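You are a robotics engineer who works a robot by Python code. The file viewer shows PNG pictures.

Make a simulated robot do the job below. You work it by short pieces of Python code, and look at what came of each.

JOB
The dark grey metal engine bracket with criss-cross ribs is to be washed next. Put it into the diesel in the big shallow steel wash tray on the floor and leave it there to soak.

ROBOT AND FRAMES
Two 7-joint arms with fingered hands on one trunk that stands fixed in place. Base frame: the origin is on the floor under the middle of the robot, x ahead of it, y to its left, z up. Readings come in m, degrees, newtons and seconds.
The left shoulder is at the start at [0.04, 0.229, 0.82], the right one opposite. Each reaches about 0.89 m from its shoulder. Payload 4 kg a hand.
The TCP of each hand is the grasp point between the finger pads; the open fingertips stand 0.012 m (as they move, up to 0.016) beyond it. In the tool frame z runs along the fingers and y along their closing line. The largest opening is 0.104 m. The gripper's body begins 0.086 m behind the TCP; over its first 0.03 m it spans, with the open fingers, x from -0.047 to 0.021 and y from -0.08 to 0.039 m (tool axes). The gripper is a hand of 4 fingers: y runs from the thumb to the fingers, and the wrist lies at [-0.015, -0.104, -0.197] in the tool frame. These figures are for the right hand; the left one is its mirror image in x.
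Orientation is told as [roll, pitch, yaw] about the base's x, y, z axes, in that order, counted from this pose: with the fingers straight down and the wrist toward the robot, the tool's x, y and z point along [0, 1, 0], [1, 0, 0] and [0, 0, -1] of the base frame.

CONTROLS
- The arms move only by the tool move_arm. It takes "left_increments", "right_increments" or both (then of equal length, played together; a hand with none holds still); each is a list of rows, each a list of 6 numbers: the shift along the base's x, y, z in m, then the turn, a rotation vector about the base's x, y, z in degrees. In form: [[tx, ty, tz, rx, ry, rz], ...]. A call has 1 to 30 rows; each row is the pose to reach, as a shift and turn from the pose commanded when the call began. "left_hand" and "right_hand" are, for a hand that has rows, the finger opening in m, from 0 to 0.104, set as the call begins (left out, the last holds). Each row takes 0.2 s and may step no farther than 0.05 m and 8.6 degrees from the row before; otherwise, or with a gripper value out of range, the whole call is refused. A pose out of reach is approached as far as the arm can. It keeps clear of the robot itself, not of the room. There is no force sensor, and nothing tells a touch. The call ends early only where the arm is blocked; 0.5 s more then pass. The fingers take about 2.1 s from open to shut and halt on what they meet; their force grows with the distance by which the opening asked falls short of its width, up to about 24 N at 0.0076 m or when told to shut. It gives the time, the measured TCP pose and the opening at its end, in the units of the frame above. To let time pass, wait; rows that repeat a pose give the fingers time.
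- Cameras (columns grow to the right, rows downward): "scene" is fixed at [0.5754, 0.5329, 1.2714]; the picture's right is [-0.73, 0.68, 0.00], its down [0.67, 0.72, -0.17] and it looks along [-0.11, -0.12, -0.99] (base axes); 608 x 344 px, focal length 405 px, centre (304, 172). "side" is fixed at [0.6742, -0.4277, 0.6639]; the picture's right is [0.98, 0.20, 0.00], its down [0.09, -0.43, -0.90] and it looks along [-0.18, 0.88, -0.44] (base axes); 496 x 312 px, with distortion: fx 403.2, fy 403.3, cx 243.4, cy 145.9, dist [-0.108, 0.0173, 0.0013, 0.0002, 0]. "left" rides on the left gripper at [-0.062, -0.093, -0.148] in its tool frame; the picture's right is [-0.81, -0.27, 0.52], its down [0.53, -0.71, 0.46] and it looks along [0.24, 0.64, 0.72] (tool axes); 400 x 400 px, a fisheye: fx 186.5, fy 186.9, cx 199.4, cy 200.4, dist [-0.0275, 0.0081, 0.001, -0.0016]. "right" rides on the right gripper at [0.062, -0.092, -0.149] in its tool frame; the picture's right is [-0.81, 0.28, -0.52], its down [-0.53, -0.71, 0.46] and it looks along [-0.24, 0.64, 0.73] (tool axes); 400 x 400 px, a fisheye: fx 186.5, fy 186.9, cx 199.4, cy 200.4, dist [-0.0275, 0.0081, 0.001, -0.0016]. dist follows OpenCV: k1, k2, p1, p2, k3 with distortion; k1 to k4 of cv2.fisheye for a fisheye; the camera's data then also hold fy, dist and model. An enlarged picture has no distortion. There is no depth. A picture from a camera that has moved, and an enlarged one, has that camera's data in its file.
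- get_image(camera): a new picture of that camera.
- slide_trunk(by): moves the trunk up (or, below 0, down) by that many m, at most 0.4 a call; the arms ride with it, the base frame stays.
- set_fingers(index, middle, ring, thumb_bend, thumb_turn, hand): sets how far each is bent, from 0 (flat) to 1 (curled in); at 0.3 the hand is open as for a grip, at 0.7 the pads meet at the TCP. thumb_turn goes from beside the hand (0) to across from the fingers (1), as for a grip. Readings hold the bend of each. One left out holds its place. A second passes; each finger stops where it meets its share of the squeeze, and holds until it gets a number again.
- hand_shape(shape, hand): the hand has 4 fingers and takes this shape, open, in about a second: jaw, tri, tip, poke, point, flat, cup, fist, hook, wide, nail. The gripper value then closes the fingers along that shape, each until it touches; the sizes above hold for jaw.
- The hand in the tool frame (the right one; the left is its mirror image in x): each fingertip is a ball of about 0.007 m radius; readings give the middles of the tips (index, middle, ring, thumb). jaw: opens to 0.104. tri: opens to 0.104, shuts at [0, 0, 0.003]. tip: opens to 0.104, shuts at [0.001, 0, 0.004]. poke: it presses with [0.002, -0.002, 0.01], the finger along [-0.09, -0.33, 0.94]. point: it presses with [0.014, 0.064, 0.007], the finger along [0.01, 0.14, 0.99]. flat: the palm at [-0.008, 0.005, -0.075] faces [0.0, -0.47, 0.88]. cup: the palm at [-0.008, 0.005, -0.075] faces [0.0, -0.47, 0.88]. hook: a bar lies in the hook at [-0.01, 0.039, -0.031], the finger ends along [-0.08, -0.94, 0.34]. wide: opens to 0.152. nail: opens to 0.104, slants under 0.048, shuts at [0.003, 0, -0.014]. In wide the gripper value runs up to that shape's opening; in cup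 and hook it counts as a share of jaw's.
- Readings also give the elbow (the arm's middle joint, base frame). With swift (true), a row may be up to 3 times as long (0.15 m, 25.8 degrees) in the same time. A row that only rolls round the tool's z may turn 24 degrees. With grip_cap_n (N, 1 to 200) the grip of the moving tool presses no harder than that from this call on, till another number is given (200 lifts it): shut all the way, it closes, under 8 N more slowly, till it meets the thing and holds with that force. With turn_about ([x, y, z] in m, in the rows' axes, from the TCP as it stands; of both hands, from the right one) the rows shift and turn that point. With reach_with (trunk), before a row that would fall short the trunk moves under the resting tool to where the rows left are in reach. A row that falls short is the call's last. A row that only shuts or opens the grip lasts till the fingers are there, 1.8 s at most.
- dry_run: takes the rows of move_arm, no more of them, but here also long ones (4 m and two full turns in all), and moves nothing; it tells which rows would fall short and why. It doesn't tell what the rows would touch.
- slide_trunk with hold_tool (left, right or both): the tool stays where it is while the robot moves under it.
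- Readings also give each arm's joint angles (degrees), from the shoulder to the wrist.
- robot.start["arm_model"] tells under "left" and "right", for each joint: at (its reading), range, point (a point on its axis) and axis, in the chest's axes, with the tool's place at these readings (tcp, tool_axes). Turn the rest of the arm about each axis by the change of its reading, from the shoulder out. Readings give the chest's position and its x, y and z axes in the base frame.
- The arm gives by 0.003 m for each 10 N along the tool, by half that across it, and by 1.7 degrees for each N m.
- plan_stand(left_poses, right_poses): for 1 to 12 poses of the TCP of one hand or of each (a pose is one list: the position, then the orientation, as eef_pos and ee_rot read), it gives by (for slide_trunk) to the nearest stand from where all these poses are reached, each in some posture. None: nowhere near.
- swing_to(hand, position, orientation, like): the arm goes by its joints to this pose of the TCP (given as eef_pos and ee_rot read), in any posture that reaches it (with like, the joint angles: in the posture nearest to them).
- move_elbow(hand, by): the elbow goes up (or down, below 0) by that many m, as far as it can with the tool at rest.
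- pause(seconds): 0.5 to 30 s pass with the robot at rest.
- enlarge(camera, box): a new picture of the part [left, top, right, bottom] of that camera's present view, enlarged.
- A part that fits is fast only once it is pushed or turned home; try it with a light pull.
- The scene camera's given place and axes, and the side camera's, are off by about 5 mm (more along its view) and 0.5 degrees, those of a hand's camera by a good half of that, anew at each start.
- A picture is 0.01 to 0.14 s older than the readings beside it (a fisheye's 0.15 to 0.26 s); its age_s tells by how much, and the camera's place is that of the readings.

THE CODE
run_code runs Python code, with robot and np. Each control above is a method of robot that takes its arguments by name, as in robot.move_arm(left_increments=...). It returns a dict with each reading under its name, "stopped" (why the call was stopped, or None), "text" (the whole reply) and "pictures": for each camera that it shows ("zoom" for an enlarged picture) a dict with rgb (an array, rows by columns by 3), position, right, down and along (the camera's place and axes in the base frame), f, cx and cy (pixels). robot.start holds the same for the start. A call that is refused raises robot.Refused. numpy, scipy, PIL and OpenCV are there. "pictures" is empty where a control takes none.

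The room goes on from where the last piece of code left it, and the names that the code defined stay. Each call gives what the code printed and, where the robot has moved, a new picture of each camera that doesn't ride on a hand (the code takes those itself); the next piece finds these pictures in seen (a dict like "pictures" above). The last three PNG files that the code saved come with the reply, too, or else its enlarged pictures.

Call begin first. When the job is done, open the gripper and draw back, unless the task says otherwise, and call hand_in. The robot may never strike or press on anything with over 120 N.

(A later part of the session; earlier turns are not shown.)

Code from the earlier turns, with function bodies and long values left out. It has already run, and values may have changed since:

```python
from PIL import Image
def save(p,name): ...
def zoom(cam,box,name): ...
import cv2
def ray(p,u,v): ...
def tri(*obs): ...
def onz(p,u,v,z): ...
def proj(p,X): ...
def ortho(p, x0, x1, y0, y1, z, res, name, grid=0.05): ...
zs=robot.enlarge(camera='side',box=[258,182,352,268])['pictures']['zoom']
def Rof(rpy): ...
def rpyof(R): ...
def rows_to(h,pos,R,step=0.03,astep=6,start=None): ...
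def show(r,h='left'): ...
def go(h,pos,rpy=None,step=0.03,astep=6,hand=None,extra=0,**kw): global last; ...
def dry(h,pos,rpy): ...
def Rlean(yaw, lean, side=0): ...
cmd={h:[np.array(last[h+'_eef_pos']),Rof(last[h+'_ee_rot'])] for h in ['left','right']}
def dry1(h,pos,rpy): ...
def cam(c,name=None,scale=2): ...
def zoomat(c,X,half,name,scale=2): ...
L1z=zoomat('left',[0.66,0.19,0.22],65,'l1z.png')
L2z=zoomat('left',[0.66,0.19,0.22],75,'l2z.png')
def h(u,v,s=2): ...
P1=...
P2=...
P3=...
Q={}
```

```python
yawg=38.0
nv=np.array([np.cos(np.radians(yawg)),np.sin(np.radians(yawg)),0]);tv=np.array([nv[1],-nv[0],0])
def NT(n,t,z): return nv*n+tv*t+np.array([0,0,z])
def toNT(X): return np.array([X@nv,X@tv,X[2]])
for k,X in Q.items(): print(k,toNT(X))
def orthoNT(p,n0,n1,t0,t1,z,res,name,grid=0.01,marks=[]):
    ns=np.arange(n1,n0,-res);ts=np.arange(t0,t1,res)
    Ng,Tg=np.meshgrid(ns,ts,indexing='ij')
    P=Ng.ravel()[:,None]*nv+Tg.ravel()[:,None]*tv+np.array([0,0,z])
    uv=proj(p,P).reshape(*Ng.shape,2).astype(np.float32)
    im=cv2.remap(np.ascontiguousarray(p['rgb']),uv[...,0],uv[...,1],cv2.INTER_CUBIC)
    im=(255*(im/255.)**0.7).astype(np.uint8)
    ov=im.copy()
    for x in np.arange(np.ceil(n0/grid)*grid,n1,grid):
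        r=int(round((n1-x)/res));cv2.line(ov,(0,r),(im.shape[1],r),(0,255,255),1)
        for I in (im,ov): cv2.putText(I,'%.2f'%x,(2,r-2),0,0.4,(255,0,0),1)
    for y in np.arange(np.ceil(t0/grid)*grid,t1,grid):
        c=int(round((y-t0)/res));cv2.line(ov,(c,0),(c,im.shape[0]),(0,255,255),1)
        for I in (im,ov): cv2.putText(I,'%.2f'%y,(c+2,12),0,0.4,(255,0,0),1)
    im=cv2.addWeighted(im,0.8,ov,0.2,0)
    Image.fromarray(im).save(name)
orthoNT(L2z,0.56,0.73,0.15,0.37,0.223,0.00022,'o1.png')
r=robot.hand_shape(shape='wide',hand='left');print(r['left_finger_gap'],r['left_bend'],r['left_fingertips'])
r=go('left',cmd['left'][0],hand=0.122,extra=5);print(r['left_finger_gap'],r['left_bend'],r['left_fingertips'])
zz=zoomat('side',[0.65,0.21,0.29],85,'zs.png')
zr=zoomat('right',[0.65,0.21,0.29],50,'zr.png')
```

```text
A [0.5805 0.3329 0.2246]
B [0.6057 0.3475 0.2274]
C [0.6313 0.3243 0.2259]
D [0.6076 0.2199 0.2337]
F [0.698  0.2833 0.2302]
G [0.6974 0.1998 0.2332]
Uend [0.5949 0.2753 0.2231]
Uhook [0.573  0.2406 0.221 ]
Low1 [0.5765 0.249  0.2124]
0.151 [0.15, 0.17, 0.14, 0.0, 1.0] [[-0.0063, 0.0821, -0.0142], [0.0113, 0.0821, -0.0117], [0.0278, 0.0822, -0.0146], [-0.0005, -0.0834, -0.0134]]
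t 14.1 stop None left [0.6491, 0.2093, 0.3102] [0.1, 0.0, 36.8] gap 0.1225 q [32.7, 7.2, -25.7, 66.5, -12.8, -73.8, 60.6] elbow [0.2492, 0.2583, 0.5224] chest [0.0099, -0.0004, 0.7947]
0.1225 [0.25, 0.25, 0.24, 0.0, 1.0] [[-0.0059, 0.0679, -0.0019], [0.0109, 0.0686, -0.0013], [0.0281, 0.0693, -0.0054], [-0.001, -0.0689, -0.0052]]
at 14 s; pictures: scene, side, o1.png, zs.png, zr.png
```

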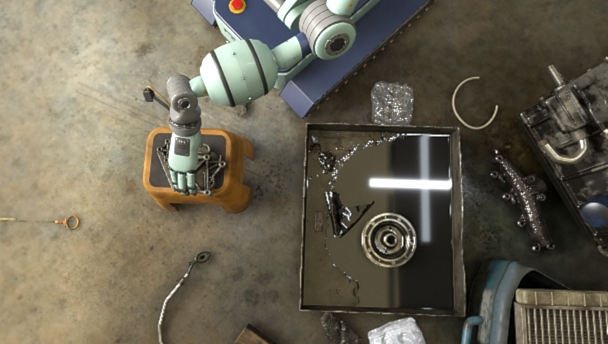

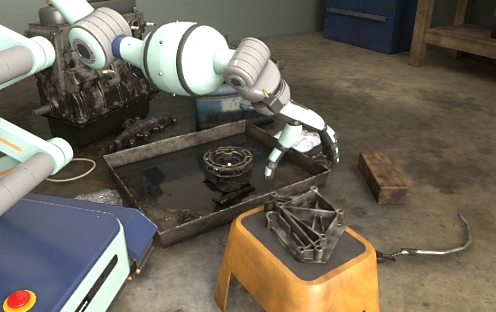

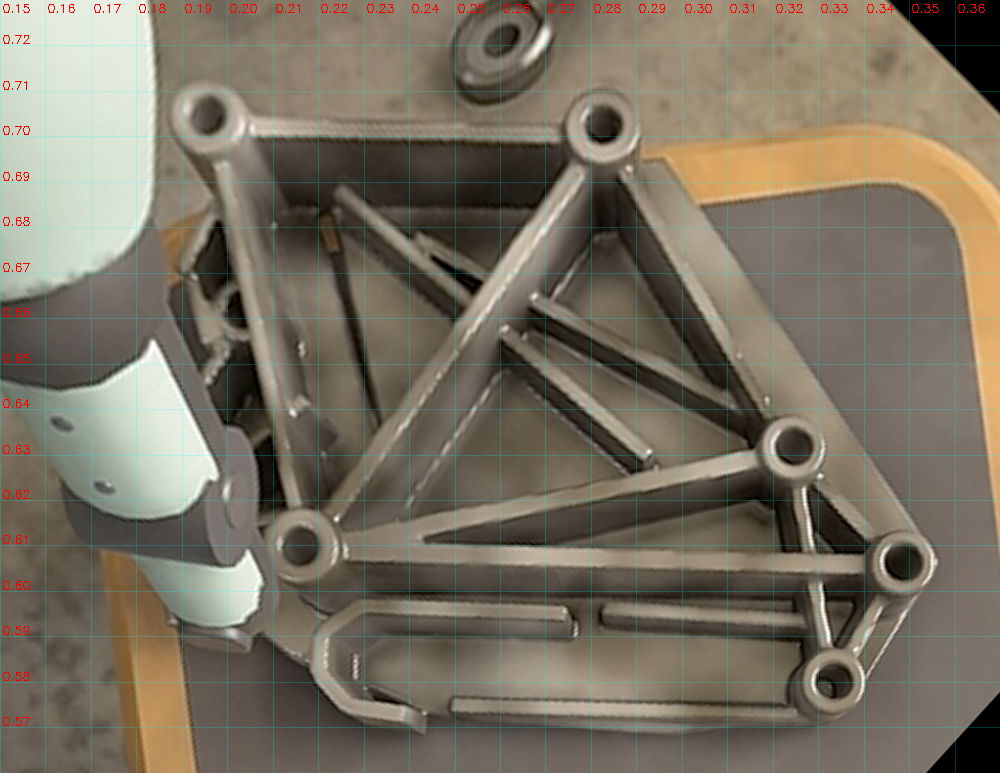

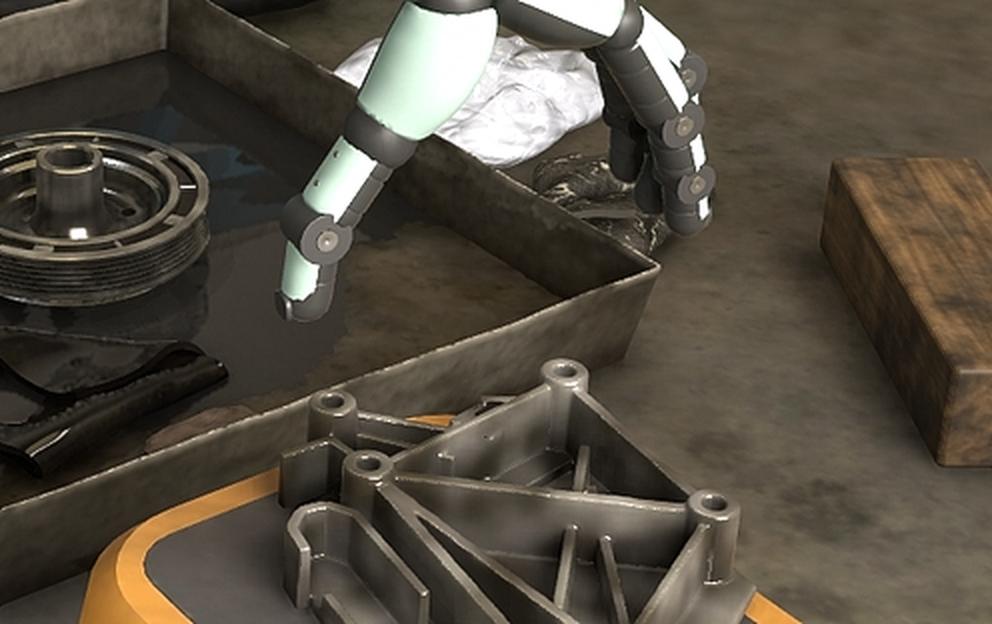

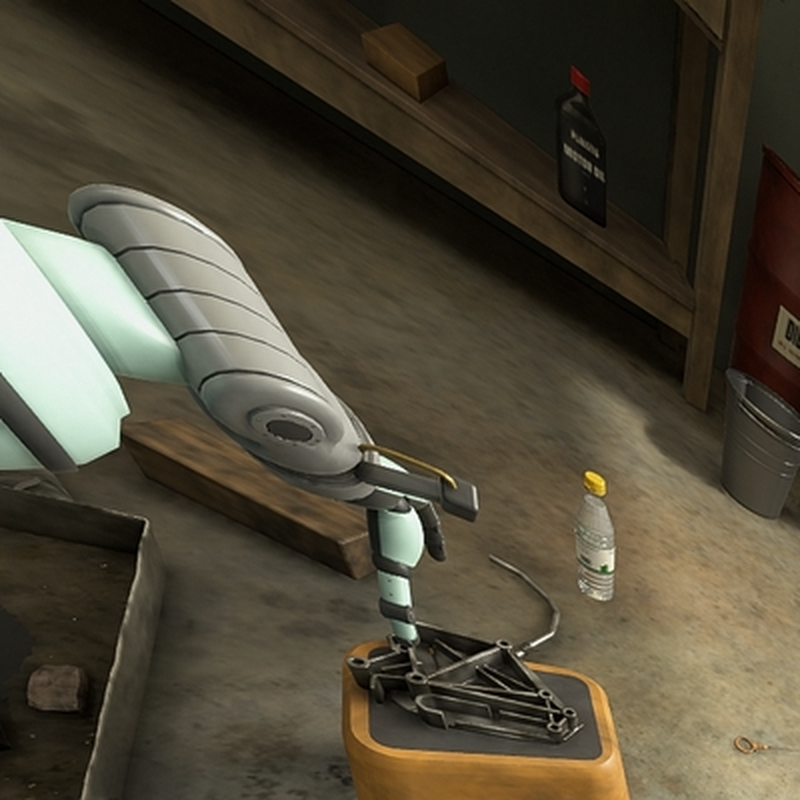

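```python
r=go('left',[0.65,0.21,0.31],[0,0,3],hand=0.107,extra=3);print(r['left_finger_gap'],r['left_bend'],r['left_fingertips'])
def tips(r,h='left'):
    R=Rof(r[h+'_ee_rot']);return np.array(r[h+'_eef_pos'])+np.array(r[h+'_fingertips'])@R.T
def marked(z,pts,name,rad=0.007,scale=2):
    im=np.array(Image.fromarray(z['rgb']).resize((z['rgb'].shape[1]*scale,z['rgb'].shape[0]*scale),Image.LANCZOS))
    for X in pts:
        u,v=proj(z,X)[0];d=(X-z['position'])@z['along']
        cv2.circle(im,(int((u+.5)*scale),int((v+.5)*scale)),int(z['f']*rad/d*scale),(255,0,0),1)
    Image.fromarray(im).save(name)
z=zoomat('side',[0.65,0.21,0.335],60,None);marked(z,tips(r),'a.png')
r=robot.hand_shape(shape='jaw',hand='left');print(r['left_finger_gap'],r['left_bend'],r['left_fingertips'])
z=zoomat('side',[0.65,0.21,0.335],60,None);marked(z,tips(r),'b.png')
```

```text
t 16.0 stop None left [0.6485, 0.2106, 0.312] [0.2, -0.1, 3.1] gap 0.1058 q [31.0, 17.1, -28.8, 72.2, 11.4, -59.3, 27.5] elbow [0.2358, 0.3158, 0.5229] chest [0.0098, -0.0004, 0.7947]
0.1058 [0.29, 0.29, 0.29, 0.34, 0.97] [[-0.0064, 0.0596, 0.0017], [0.0102, 0.0598, 0.0025], [0.0281, 0.0617, -0.0001], [0.0012, -0.0607, 0.0009]]
0.0939 [0.31, 0.3, 0.29, 0.35, 0.97] [[-0.0053, 0.0586, 0.0016], [0.0111, 0.059, 0.0033], [0.0266, 0.0604, 0.0], [-0.0005, -0.0604, 0.0011]]
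at 17 s; pictures: scene, side, a.png, b.png
```

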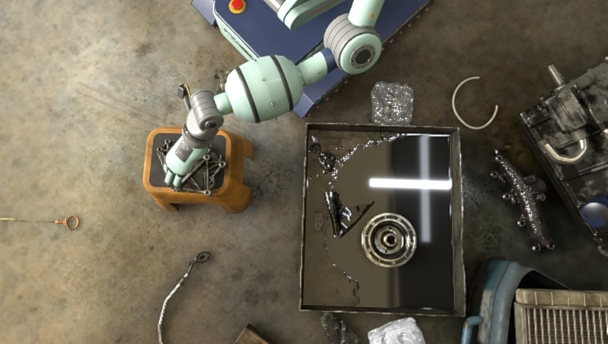

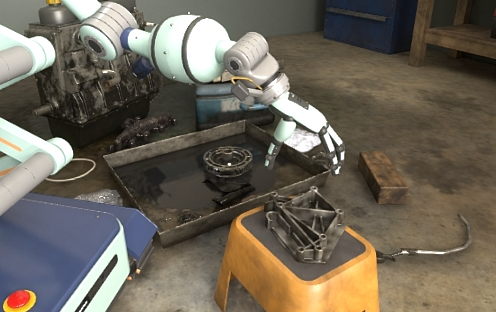

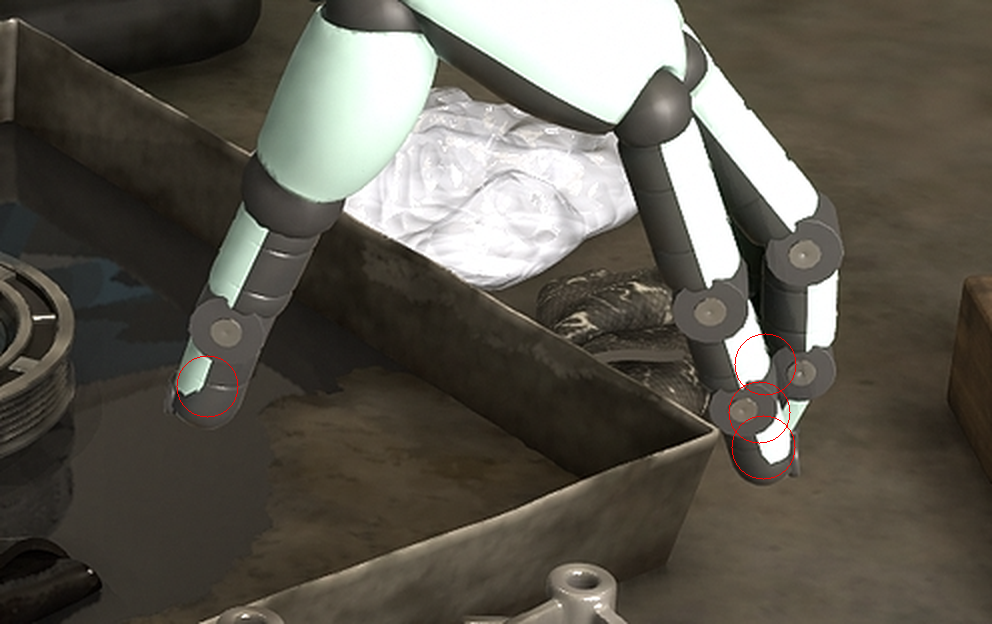

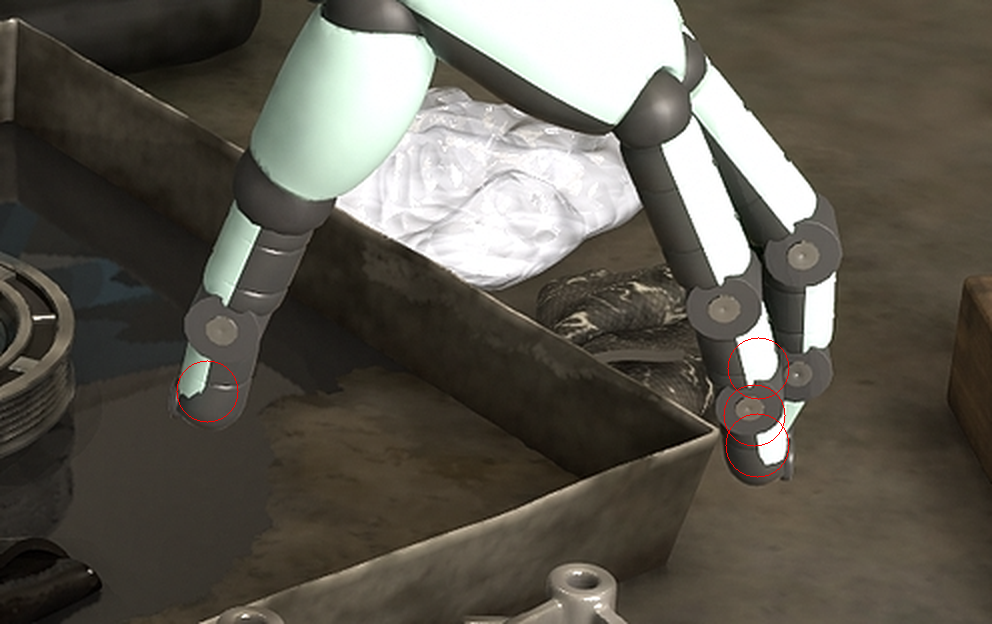

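```python
r=robot.set_fingers(index=0.18,middle=0.18,ring=0.18,thumb_bend=0.42,hand='left');print(r['left_finger_gap'],r['left_bend'],r['left_fingertips'])
z=zoomat('side',[0.66,0.21,0.335],60,None);marked(z,list(tips(r)),'a.png')
r=robot.set_fingers(index=0.10,middle=0.10,ring=0.10,thumb_bend=0.52,hand='left');print(r['left_finger_gap'],r['left_bend'],r['left_fingertips'])
z=zoomat('side',[0.66,0.21,0.335],60,None);marked(z,list(tips(r)),'b.png')
print(proj(z,[[0.6,0.21,0.31],[0.6,0.21,0.35],[0.72,0.21,0.31],[0.72,0.21,0.35]])*2)
```

```text
0.1058 [0.18, 0.18, 0.18, 0.35, 0.98] [[-0.0077, 0.0746, -0.0059], [0.0111, 0.0795, -0.0005], [0.0292, 0.0764, -0.0073], [-0.0032, -0.0449, 0.0033]]
0.1195 [0.1, 0.1, 0.1, 0.33, 1.0] [[-0.0101, 0.0853, -0.0132], [0.0115, 0.0919, -0.0068], [0.0296, 0.0862, -0.0126], [-0.0028, -0.0479, 0.0048]]
[[214.6151 387.271 ]
 [220.9805 226.4027]
 [765.2322 442.0638]
 [785.8812 277.4826]]
at 21 s; pictures: scene, side, a.png, b.png
```

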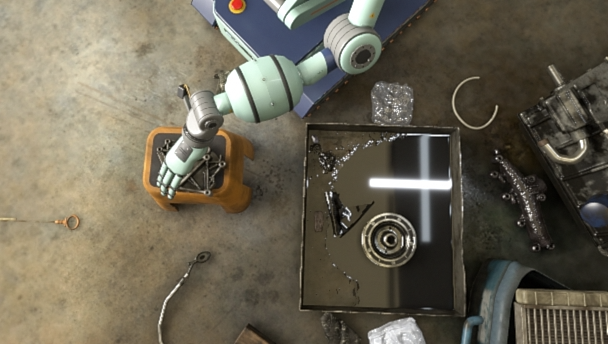

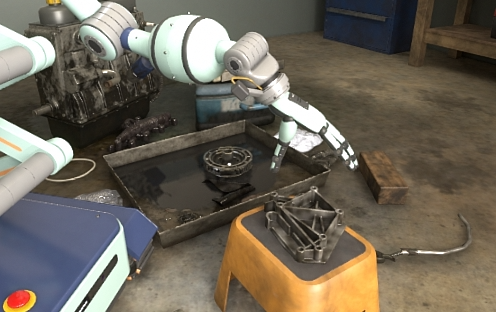

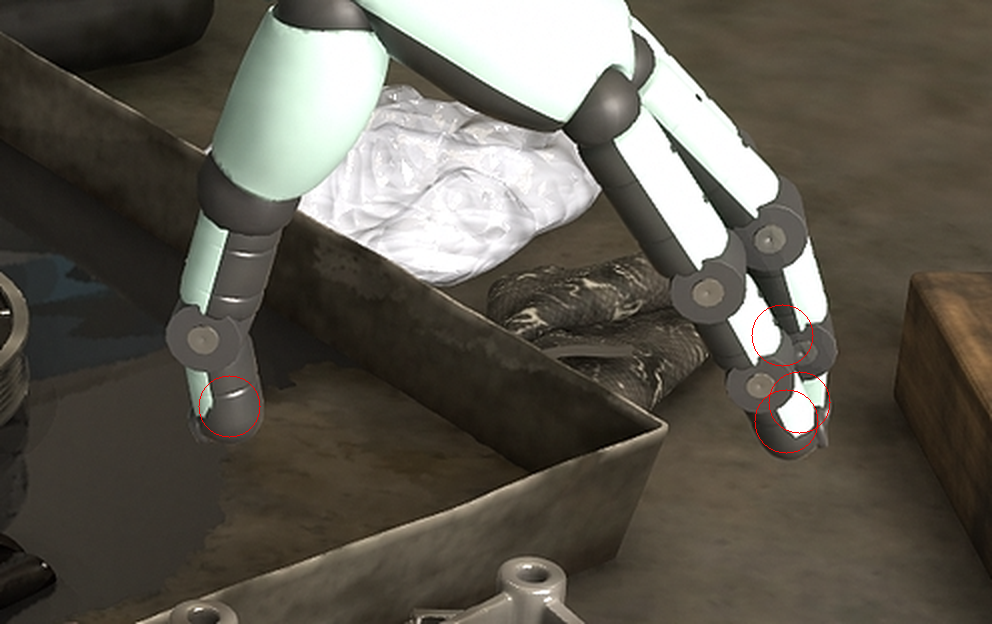

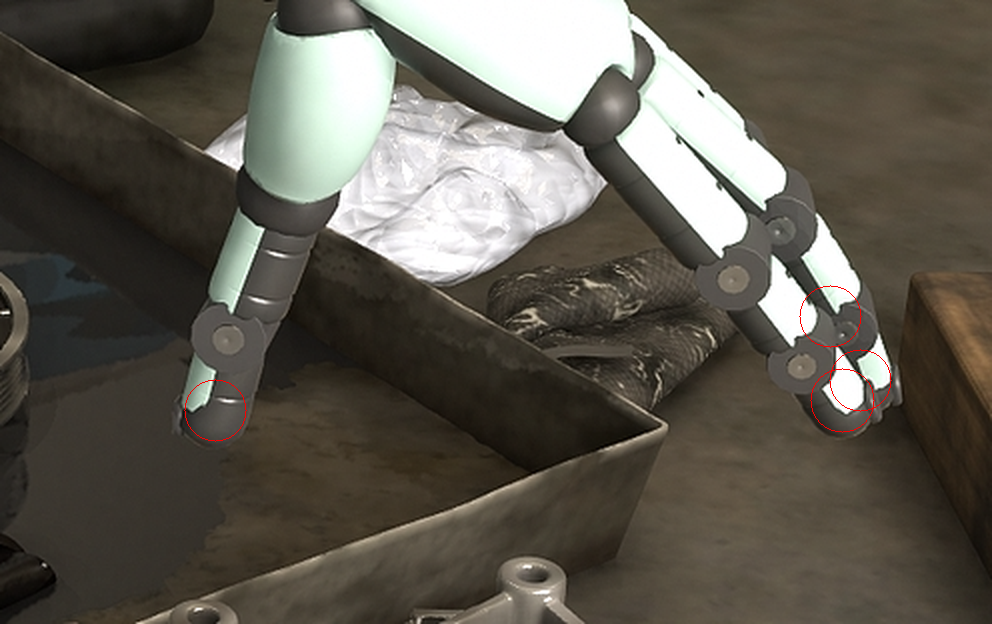

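```python
r=robot.pause(seconds=1.5);print(r['text'])
z=zoomat('side',[0.66,0.21,0.335],60,None);marked(z,list(tips(r)),'a.png')
r=robot.set_fingers(index=0.18,middle=0.2,ring=0.18,thumb_bend=0.42,hand='left');print(r['left_finger_gap'],r['left_bend'],r['left_fingertips'])
r=robot.pause(seconds=1.5);print(r['left_finger_gap'],r['left_bend'],r['left_fingertips'])
z=zoomat('side',[0.66,0.21,0.335],60,None);marked(z,list(tips(r)),'b.png')
```

```text
t: 22.5
left_eef_pos: [0.6484, 0.2106, 0.3118]
left_ee_rot: [0.2, 0.1, 3.1]
left_finger_gap: 0.119
left_shape: fingers
left_bend: [0.1, 0.1, 0.1, 0.33, 1.0]
left_fingertips: [[-0.0101, 0.0853, -0.0132], [0.0115, 0.0919, -0.0068], [0.0296, 0.0862, -0.0126], [-0.0028, -0.0479, 0.0048]]
left_joint angles: [31.0, 17.1, -28.8, 72.2, 11.3, -59.3, 27.6]
left_elbow: [0.2358, 0.3158, 0.5229]
right_eef_pos: [0.3953, -0.2921, 0.5672]
right_ee_rot: [0.4, 0.2, 0.1]
right_finger_gap: 0.1039
right_shape: jaw
right_bend: [0.3, 0.3, 0.3, 0.3, 0.97]
right_fingertips: [[0.0059, 0.058, 0.0033], [-0.0112, 0.0588, 0.0037], [-0.0277, 0.0592, -0.0003], [0.0004, -0.0592, 0.0019]]
right_joint angles: [58.2, 83.9, -63.5, 145.5, -129.7, 72.2, -113.6]
right_elbow: [0.1005, -0.5714, 0.772]
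trunk travel left (down, up): [0.0, 0.507]
chest position: [0.0099, -0.0004, 0.7947]
chest axes: [[0.9999, 0.0, -0.0134], [0.0, 1.0, 0.0], [0.0134, 0.0, 0.9999]]
0.1149 [0.17, 0.2, 0.18, 0.1, 1.0] [[-0.0073, 0.0755, -0.0059], [0.0109, 0.0765, -0.0001], [0.03, 0.0763, -0.007], [-0.0026, -0.0543, 0.0022]]
0.1166 [0.17, 0.2, 0.18, 0.09, 1.0] [[-0.0073, 0.0755, -0.0059], [0.0109, 0.0765, -0.0001], [0.03, 0.0763, -0.007], [-0.0013, -0.0562, 0.0024]]
at 25 s; pictures: scene, side, a.png, b.png
```

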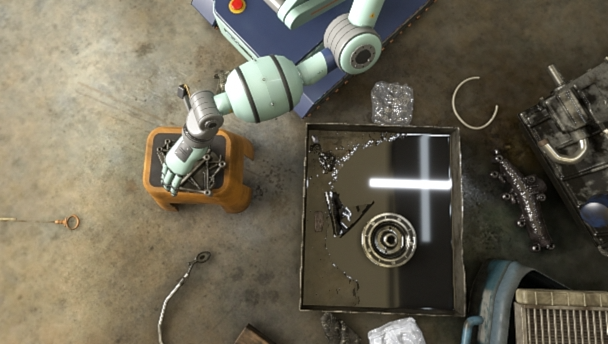

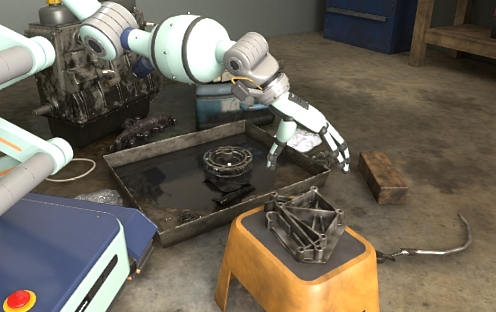

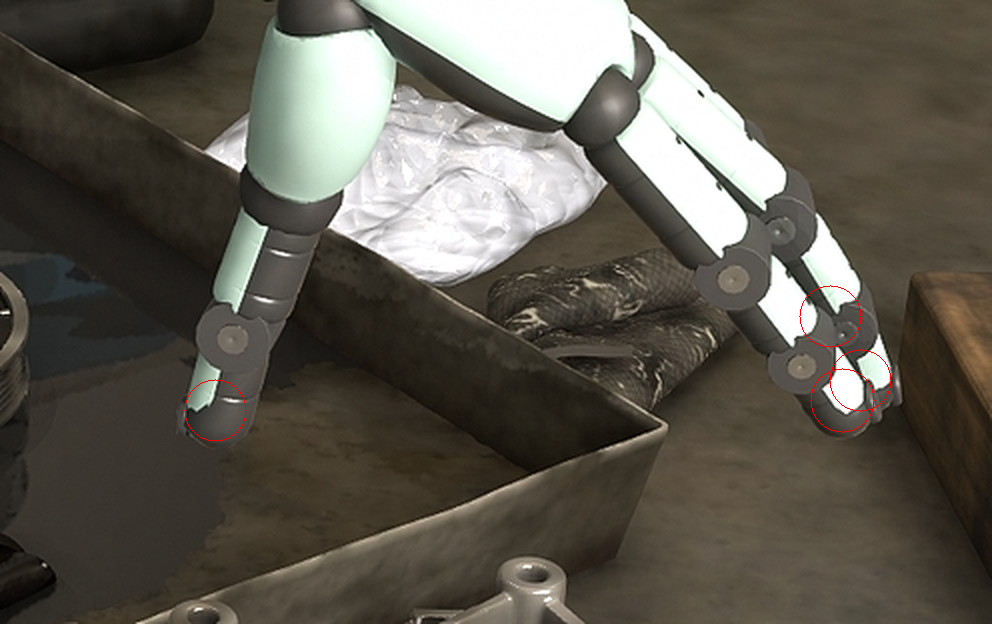

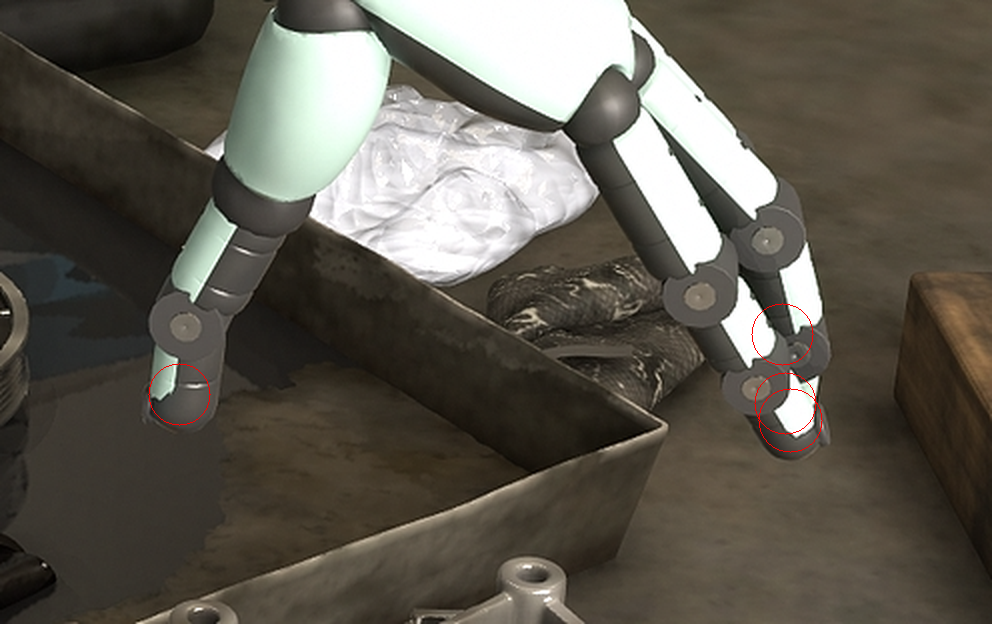

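```python
r=robot.hand_shape(shape='wide',hand='left')
print(dry1('left',NT(0.648,0.26,0.216),Rlean(38,1)))
r=go('left',NT(0.648,0.26,0.26),Rlean(38,1),hand=0.116,extra=4,step=0.015)
r=robot.pause(seconds=1.0)
print(r['left_finger_gap'],r['left_bend'],r['left_fingertips'])
for X in tips(r): print(toNT(X))
z=zoomat('side',NT(0.645,0.26,0.24),60,None);marked(z,list(tips(r)),'a.png')
L3z=zoomat('left',NT(0.635,0.26,0.23),80,None);marked(L3z,list(tips(r))+[Q[k] for k in 'ABCDFG'],'b.png')
```

```text
every row is in reach
t 28.0 stop None left [0.6691, 0.193, 0.2606] [0.1, -1.0, 37.8] gap 0.1156 q [37.5, 1.3, -25.4, 46.9, -19.0, -62.0, 67.0] elbow [0.2726, 0.2235, 0.5383] chest [0.0099, -0.0004, 0.7947]
0.1156 [0.27, 0.27, 0.26, 0.16, 0.97] [[-0.0056, 0.0646, -0.0009], [0.0116, 0.0653, 0.0005], [0.0262, 0.0651, -0.0039], [-0.0004, -0.0651, -0.0012]]
[0.7108 0.2657 0.2626]
[0.7116 0.2485 0.2613]
[0.7113 0.2339 0.2657]
[0.5811 0.26   0.2607]
at 29 s; pictures: scene, side, a.png, b.png
```

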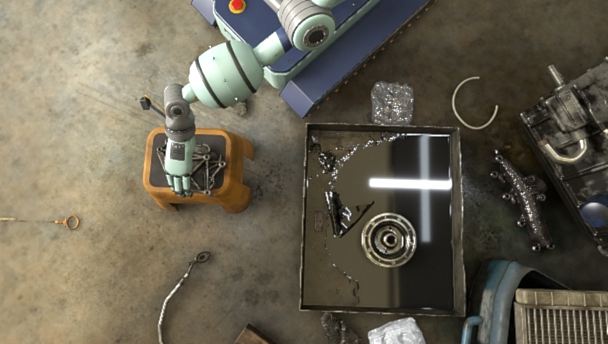

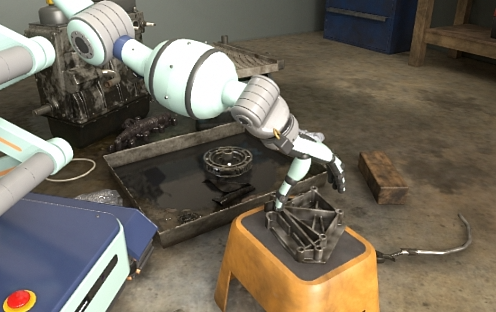

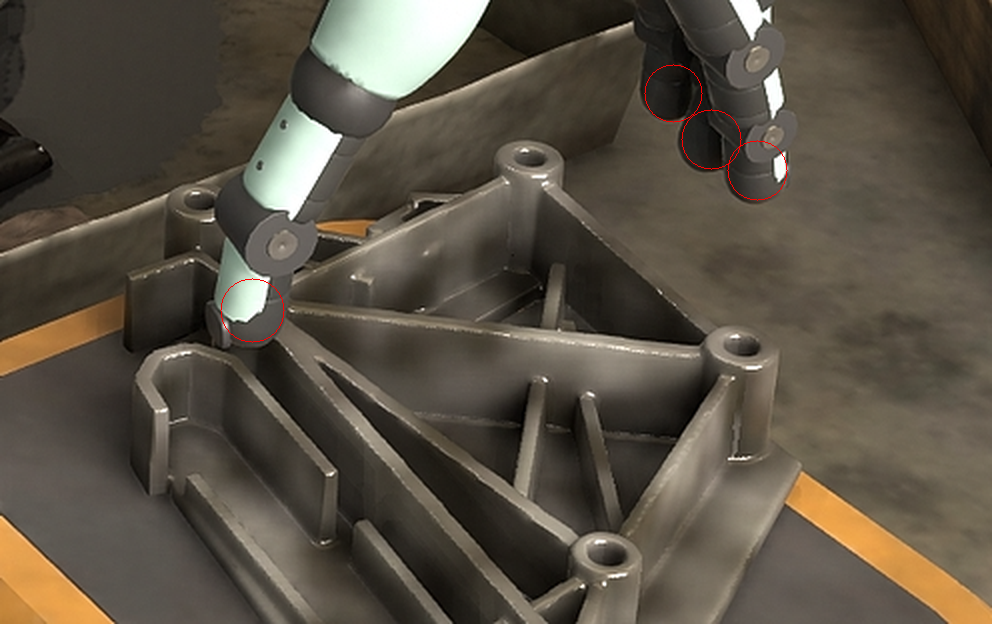

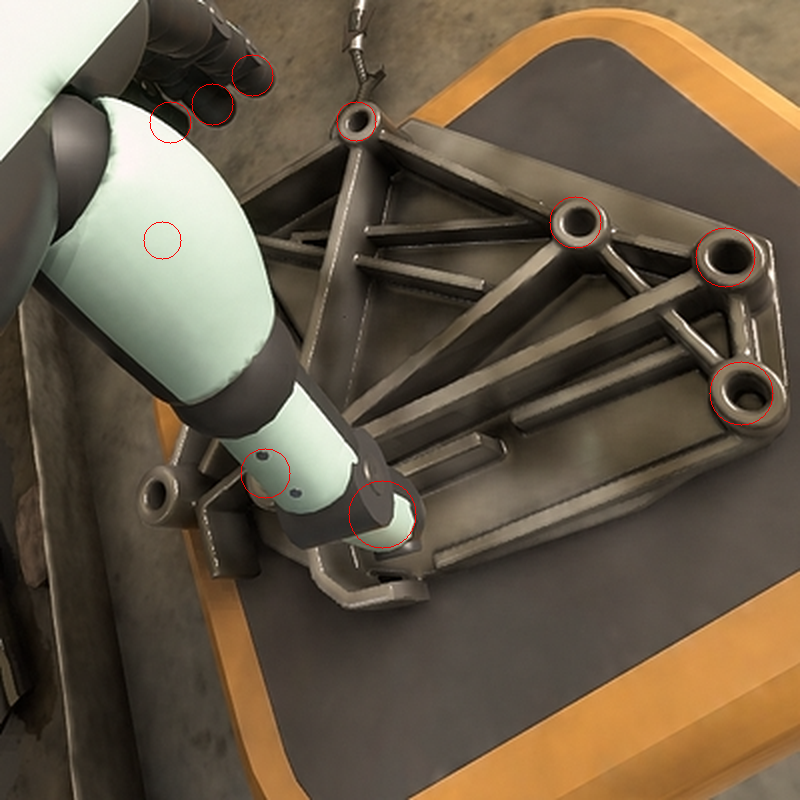

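```python
def look(X,sh=60,lh=80):
    r=robot.pause(seconds=0.5)
    print(r['left_eef_pos'],r['left_ee_rot'],r['left_finger_gap'],r['left_bend'],r['left_fingertips'])
    for T_ in tips(r): print('  tip',toNT(T_))
    a=zoomat('side',X,sh,'a.png'); b=zoomat('left',X,lh,'b.png')
    return r,a,b
go('left',NT(0.6495,0.261,0.221),Rlean(38,0.5),step=0.005)
r,a,b=look(NT(0.635,0.26,0.225),50)
```

```text
t 31.2 stop None left [0.674, 0.1934, 0.2206] [0.6, -0.7, 38.2] gap 0.1155 q [45.3, -2.3, -30.7, 23.7, -19.2, -49.8, 75.7] elbow [0.3027, 0.1977, 0.5774] chest [0.0106, -0.0, 0.7953]
[0.6738, 0.1936, 0.2204] [0.6, -0.7, 38.2] 0.1155 [0.27, 0.27, 0.26, 0.16, 0.97] [[-0.0056, 0.0646, -0.0009], [0.0116, 0.0653, 0.0005], [0.0262, 0.0651, -0.0039], [-0.0004, -0.0651, -0.0012]]
  tip [0.7148 0.2677 0.222 ]
  tip [0.7154 0.2504 0.2208]
  tip [0.7151 0.2359 0.2254]
  tip [0.585  0.2629 0.2208]
at 32 s; pictures: scene, side, a.png, b.png
```

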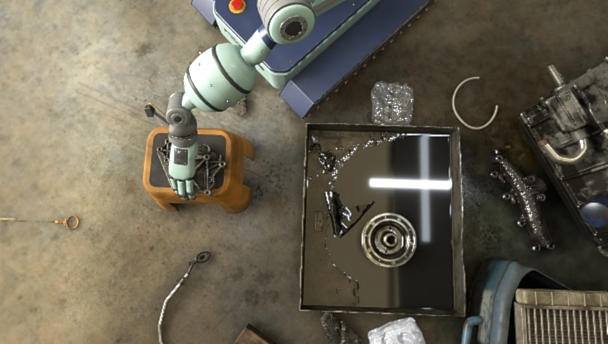

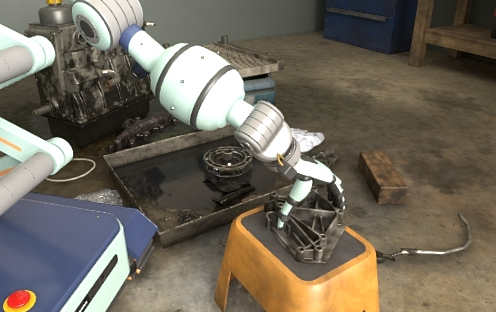

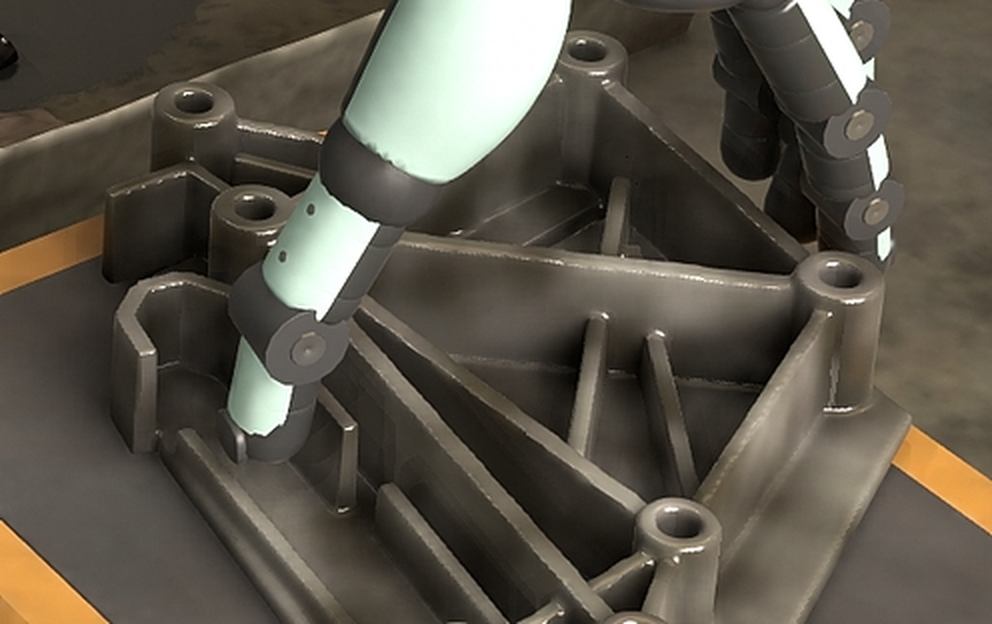

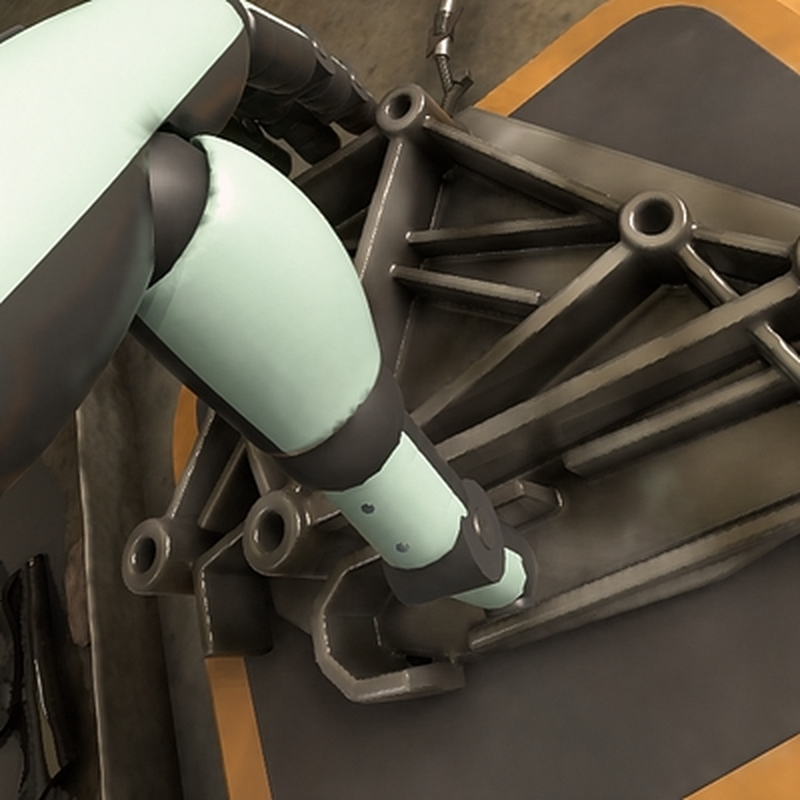

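```python
go('left',NT(0.6478,0.259,0.216),Rlean(38,0.0),step=0.002)
r,a,b=look(NT(0.635,0.26,0.225),50)
marked(a,[Q[k] for k in 'CDFG'],'a.png')
```

```text
t 32.8 stop None left [0.6674, 0.1959, 0.2157] [0.3, -0.3, 38.2] gap 0.1155 q [43.5, -1.2, -30.2, 27.0, -18.5, -50.6, 74.7] elbow [0.2975, 0.2042, 0.5615] chest [0.0106, -0.0002, 0.7953]
[0.6673, 0.196, 0.2156] [0.3, -0.3, 38.2] 0.1168 [0.27, 0.27, 0.26, 0.11, 0.97] [[-0.0056, 0.0646, -0.0009], [0.0116, 0.0653, 0.0005], [0.0262, 0.0651, -0.0039], [-0.0001, -0.0651, -0.0027]]
  tip [0.7111 0.2618 0.2168]
  tip [0.7118 0.2446 0.2155]
  tip [0.7115 0.23   0.22  ]
  tip [0.5814 0.2567 0.218 ]
at 33 s; pictures: scene, side, b.png, a.png
```

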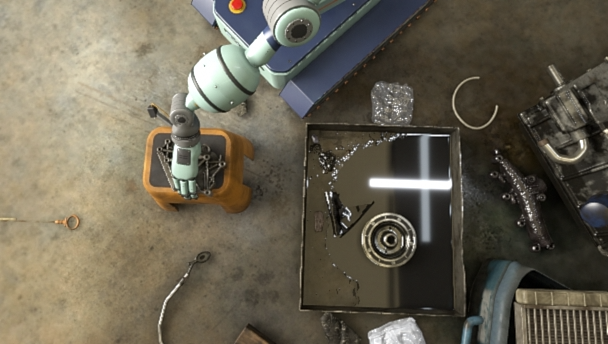

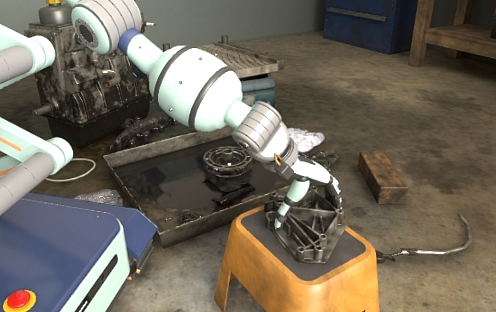

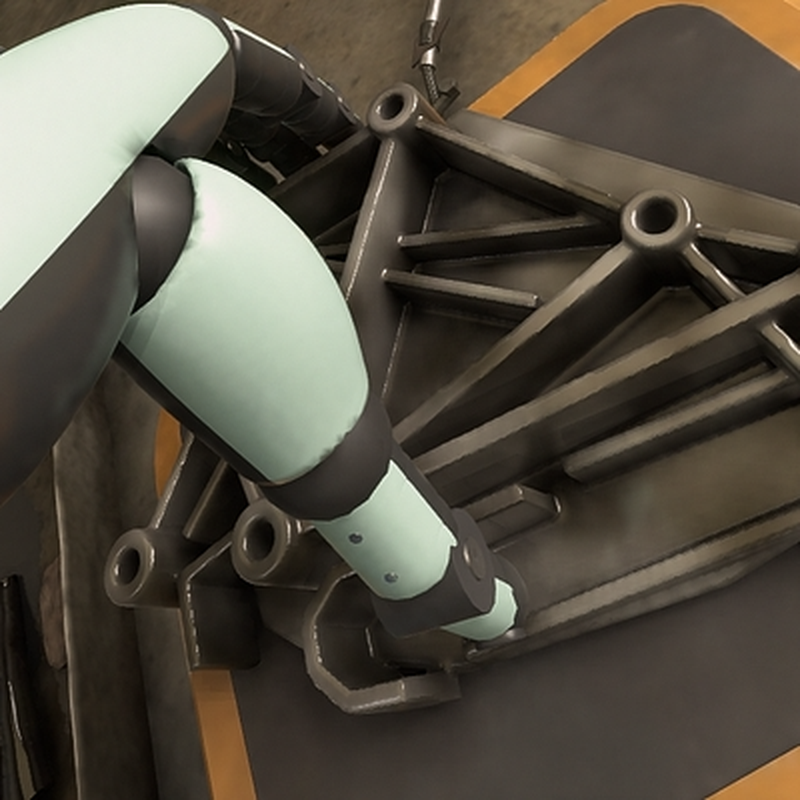

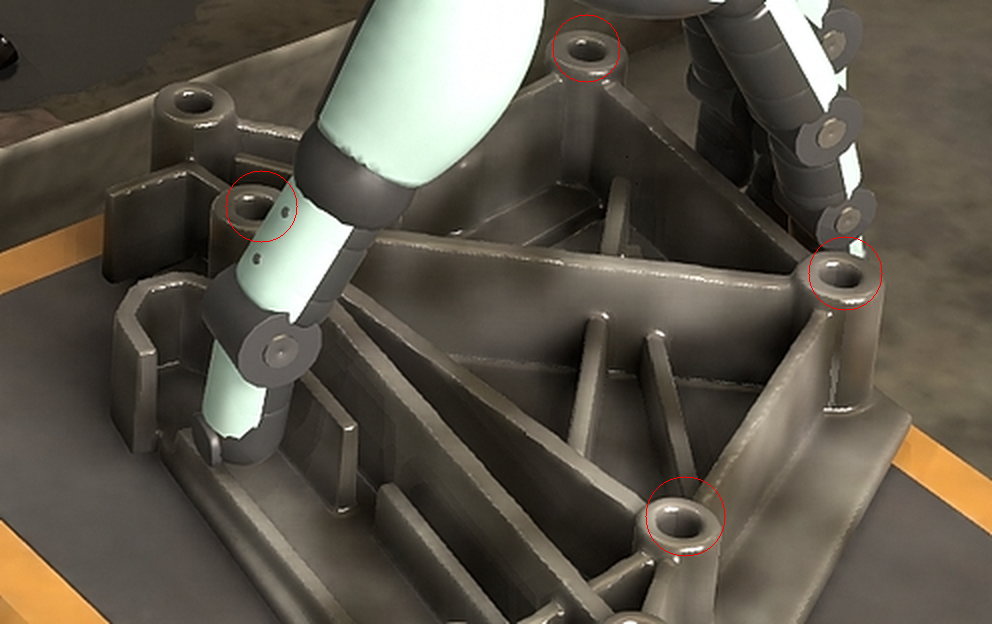

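```python
go('left',NT(0.6478,0.2595,0.2158),None,hand=0.0,extra=8)
r,a,b=look(NT(0.635,0.26,0.225),50)
marked(a,[Q[k] for k in 'CDFG'],'a.png')
```

```text
t 35.8 stop None left [0.6705, 0.1923, 0.2186] [0.4, 0.1, 38.0] gap 0.1008 q [44.9, -1.9, -30.1, 24.5, -18.3, -49.8, 74.4] elbow [0.3032, 0.2039, 0.5738] chest [0.0097, 0.0001, 0.7959]
[0.6706, 0.1922, 0.2189] [0.4, 0.1, 37.9] 0.0989 [0.32, 0.33, 0.33, 0.21, 0.98] [[-0.0059, 0.0573, 0.0026], [0.0112, 0.0557, 0.004], [0.0283, 0.055, 0.0001], [-0.0007, -0.0595, 0.0017]]
  tip [0.7041 0.2674 0.2162]
  tip [0.7025 0.2503 0.2149]
  tip [0.7018 0.2332 0.2189]
  tip [0.5873 0.262  0.2173]
at 36 s; pictures: scene, side, b.png, a.png
```

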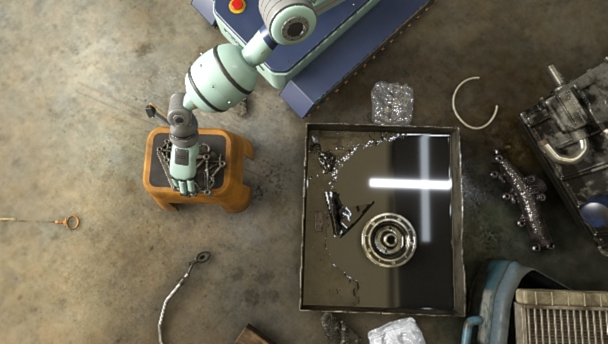

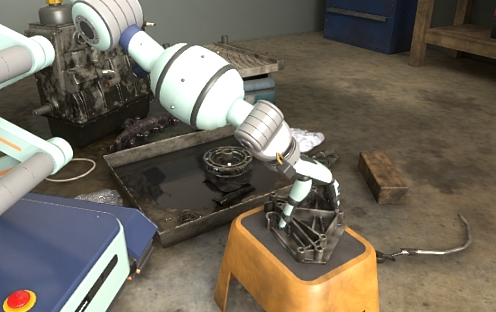

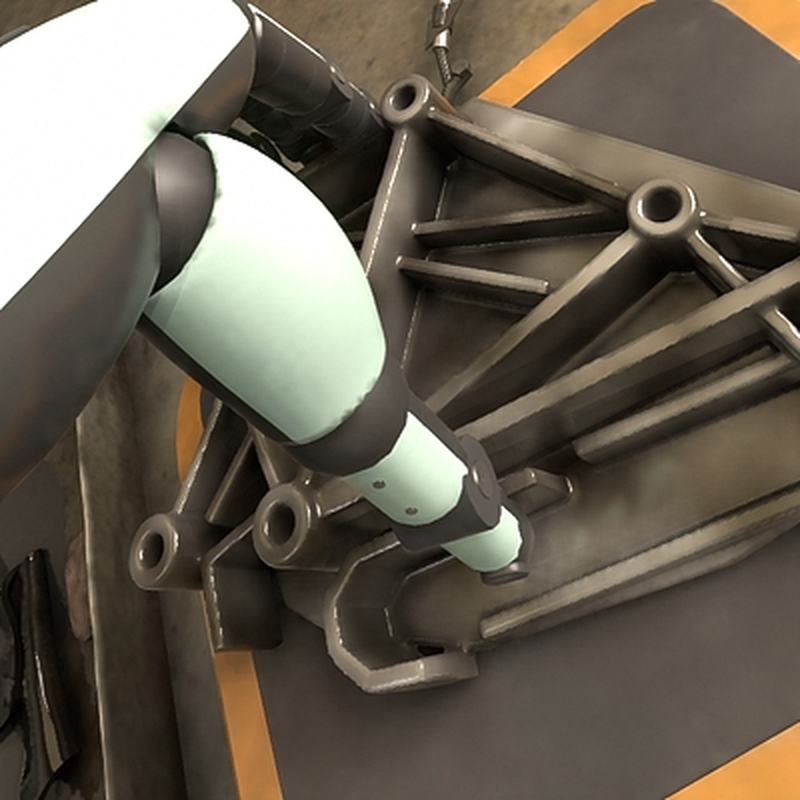

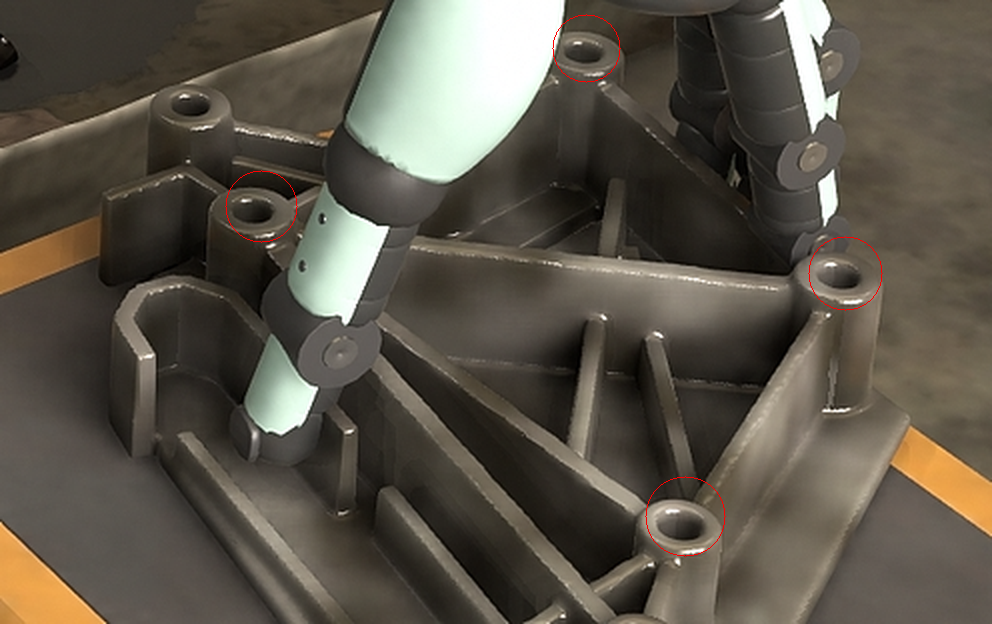

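```python
go('left',NT(0.6478,0.2595,0.228),None,step=0.002)
r,a,b=look(NT(0.635,0.26,0.225),60)
marked(a,[Q[k] for k in 'ABCDFG'],'a.png')
```

```text
t 38.2 stop None left [0.6709, 0.1927, 0.2369] [-0.4, -0.4, 37.9] gap 0.0941 q [42.6, 3.3, -39.2, 37.2, -9.5, -57.1, 75.3] elbow [0.29, 0.2309, 0.557] chest [0.0106, 0.0001, 0.7944]
[0.6716, 0.1923, 0.2398] [-0.3, 0.0, 37.9] 0.0923 [0.45, 0.35, 0.4, 0.35, 0.99] [[-0.0054, 0.037, 0.0071], [0.0111, 0.0518, 0.0034], [0.0279, 0.0465, 0.0007], [0.0, -0.0367, 0.0067]]
  tip [0.6846 0.2674 0.2327]
  tip [0.6994 0.251  0.2363]
  tip [0.6942 0.2341 0.239 ]
  tip [0.6109 0.2619 0.2331]
at 39 s; pictures: scene, side, b.png, a.png
```

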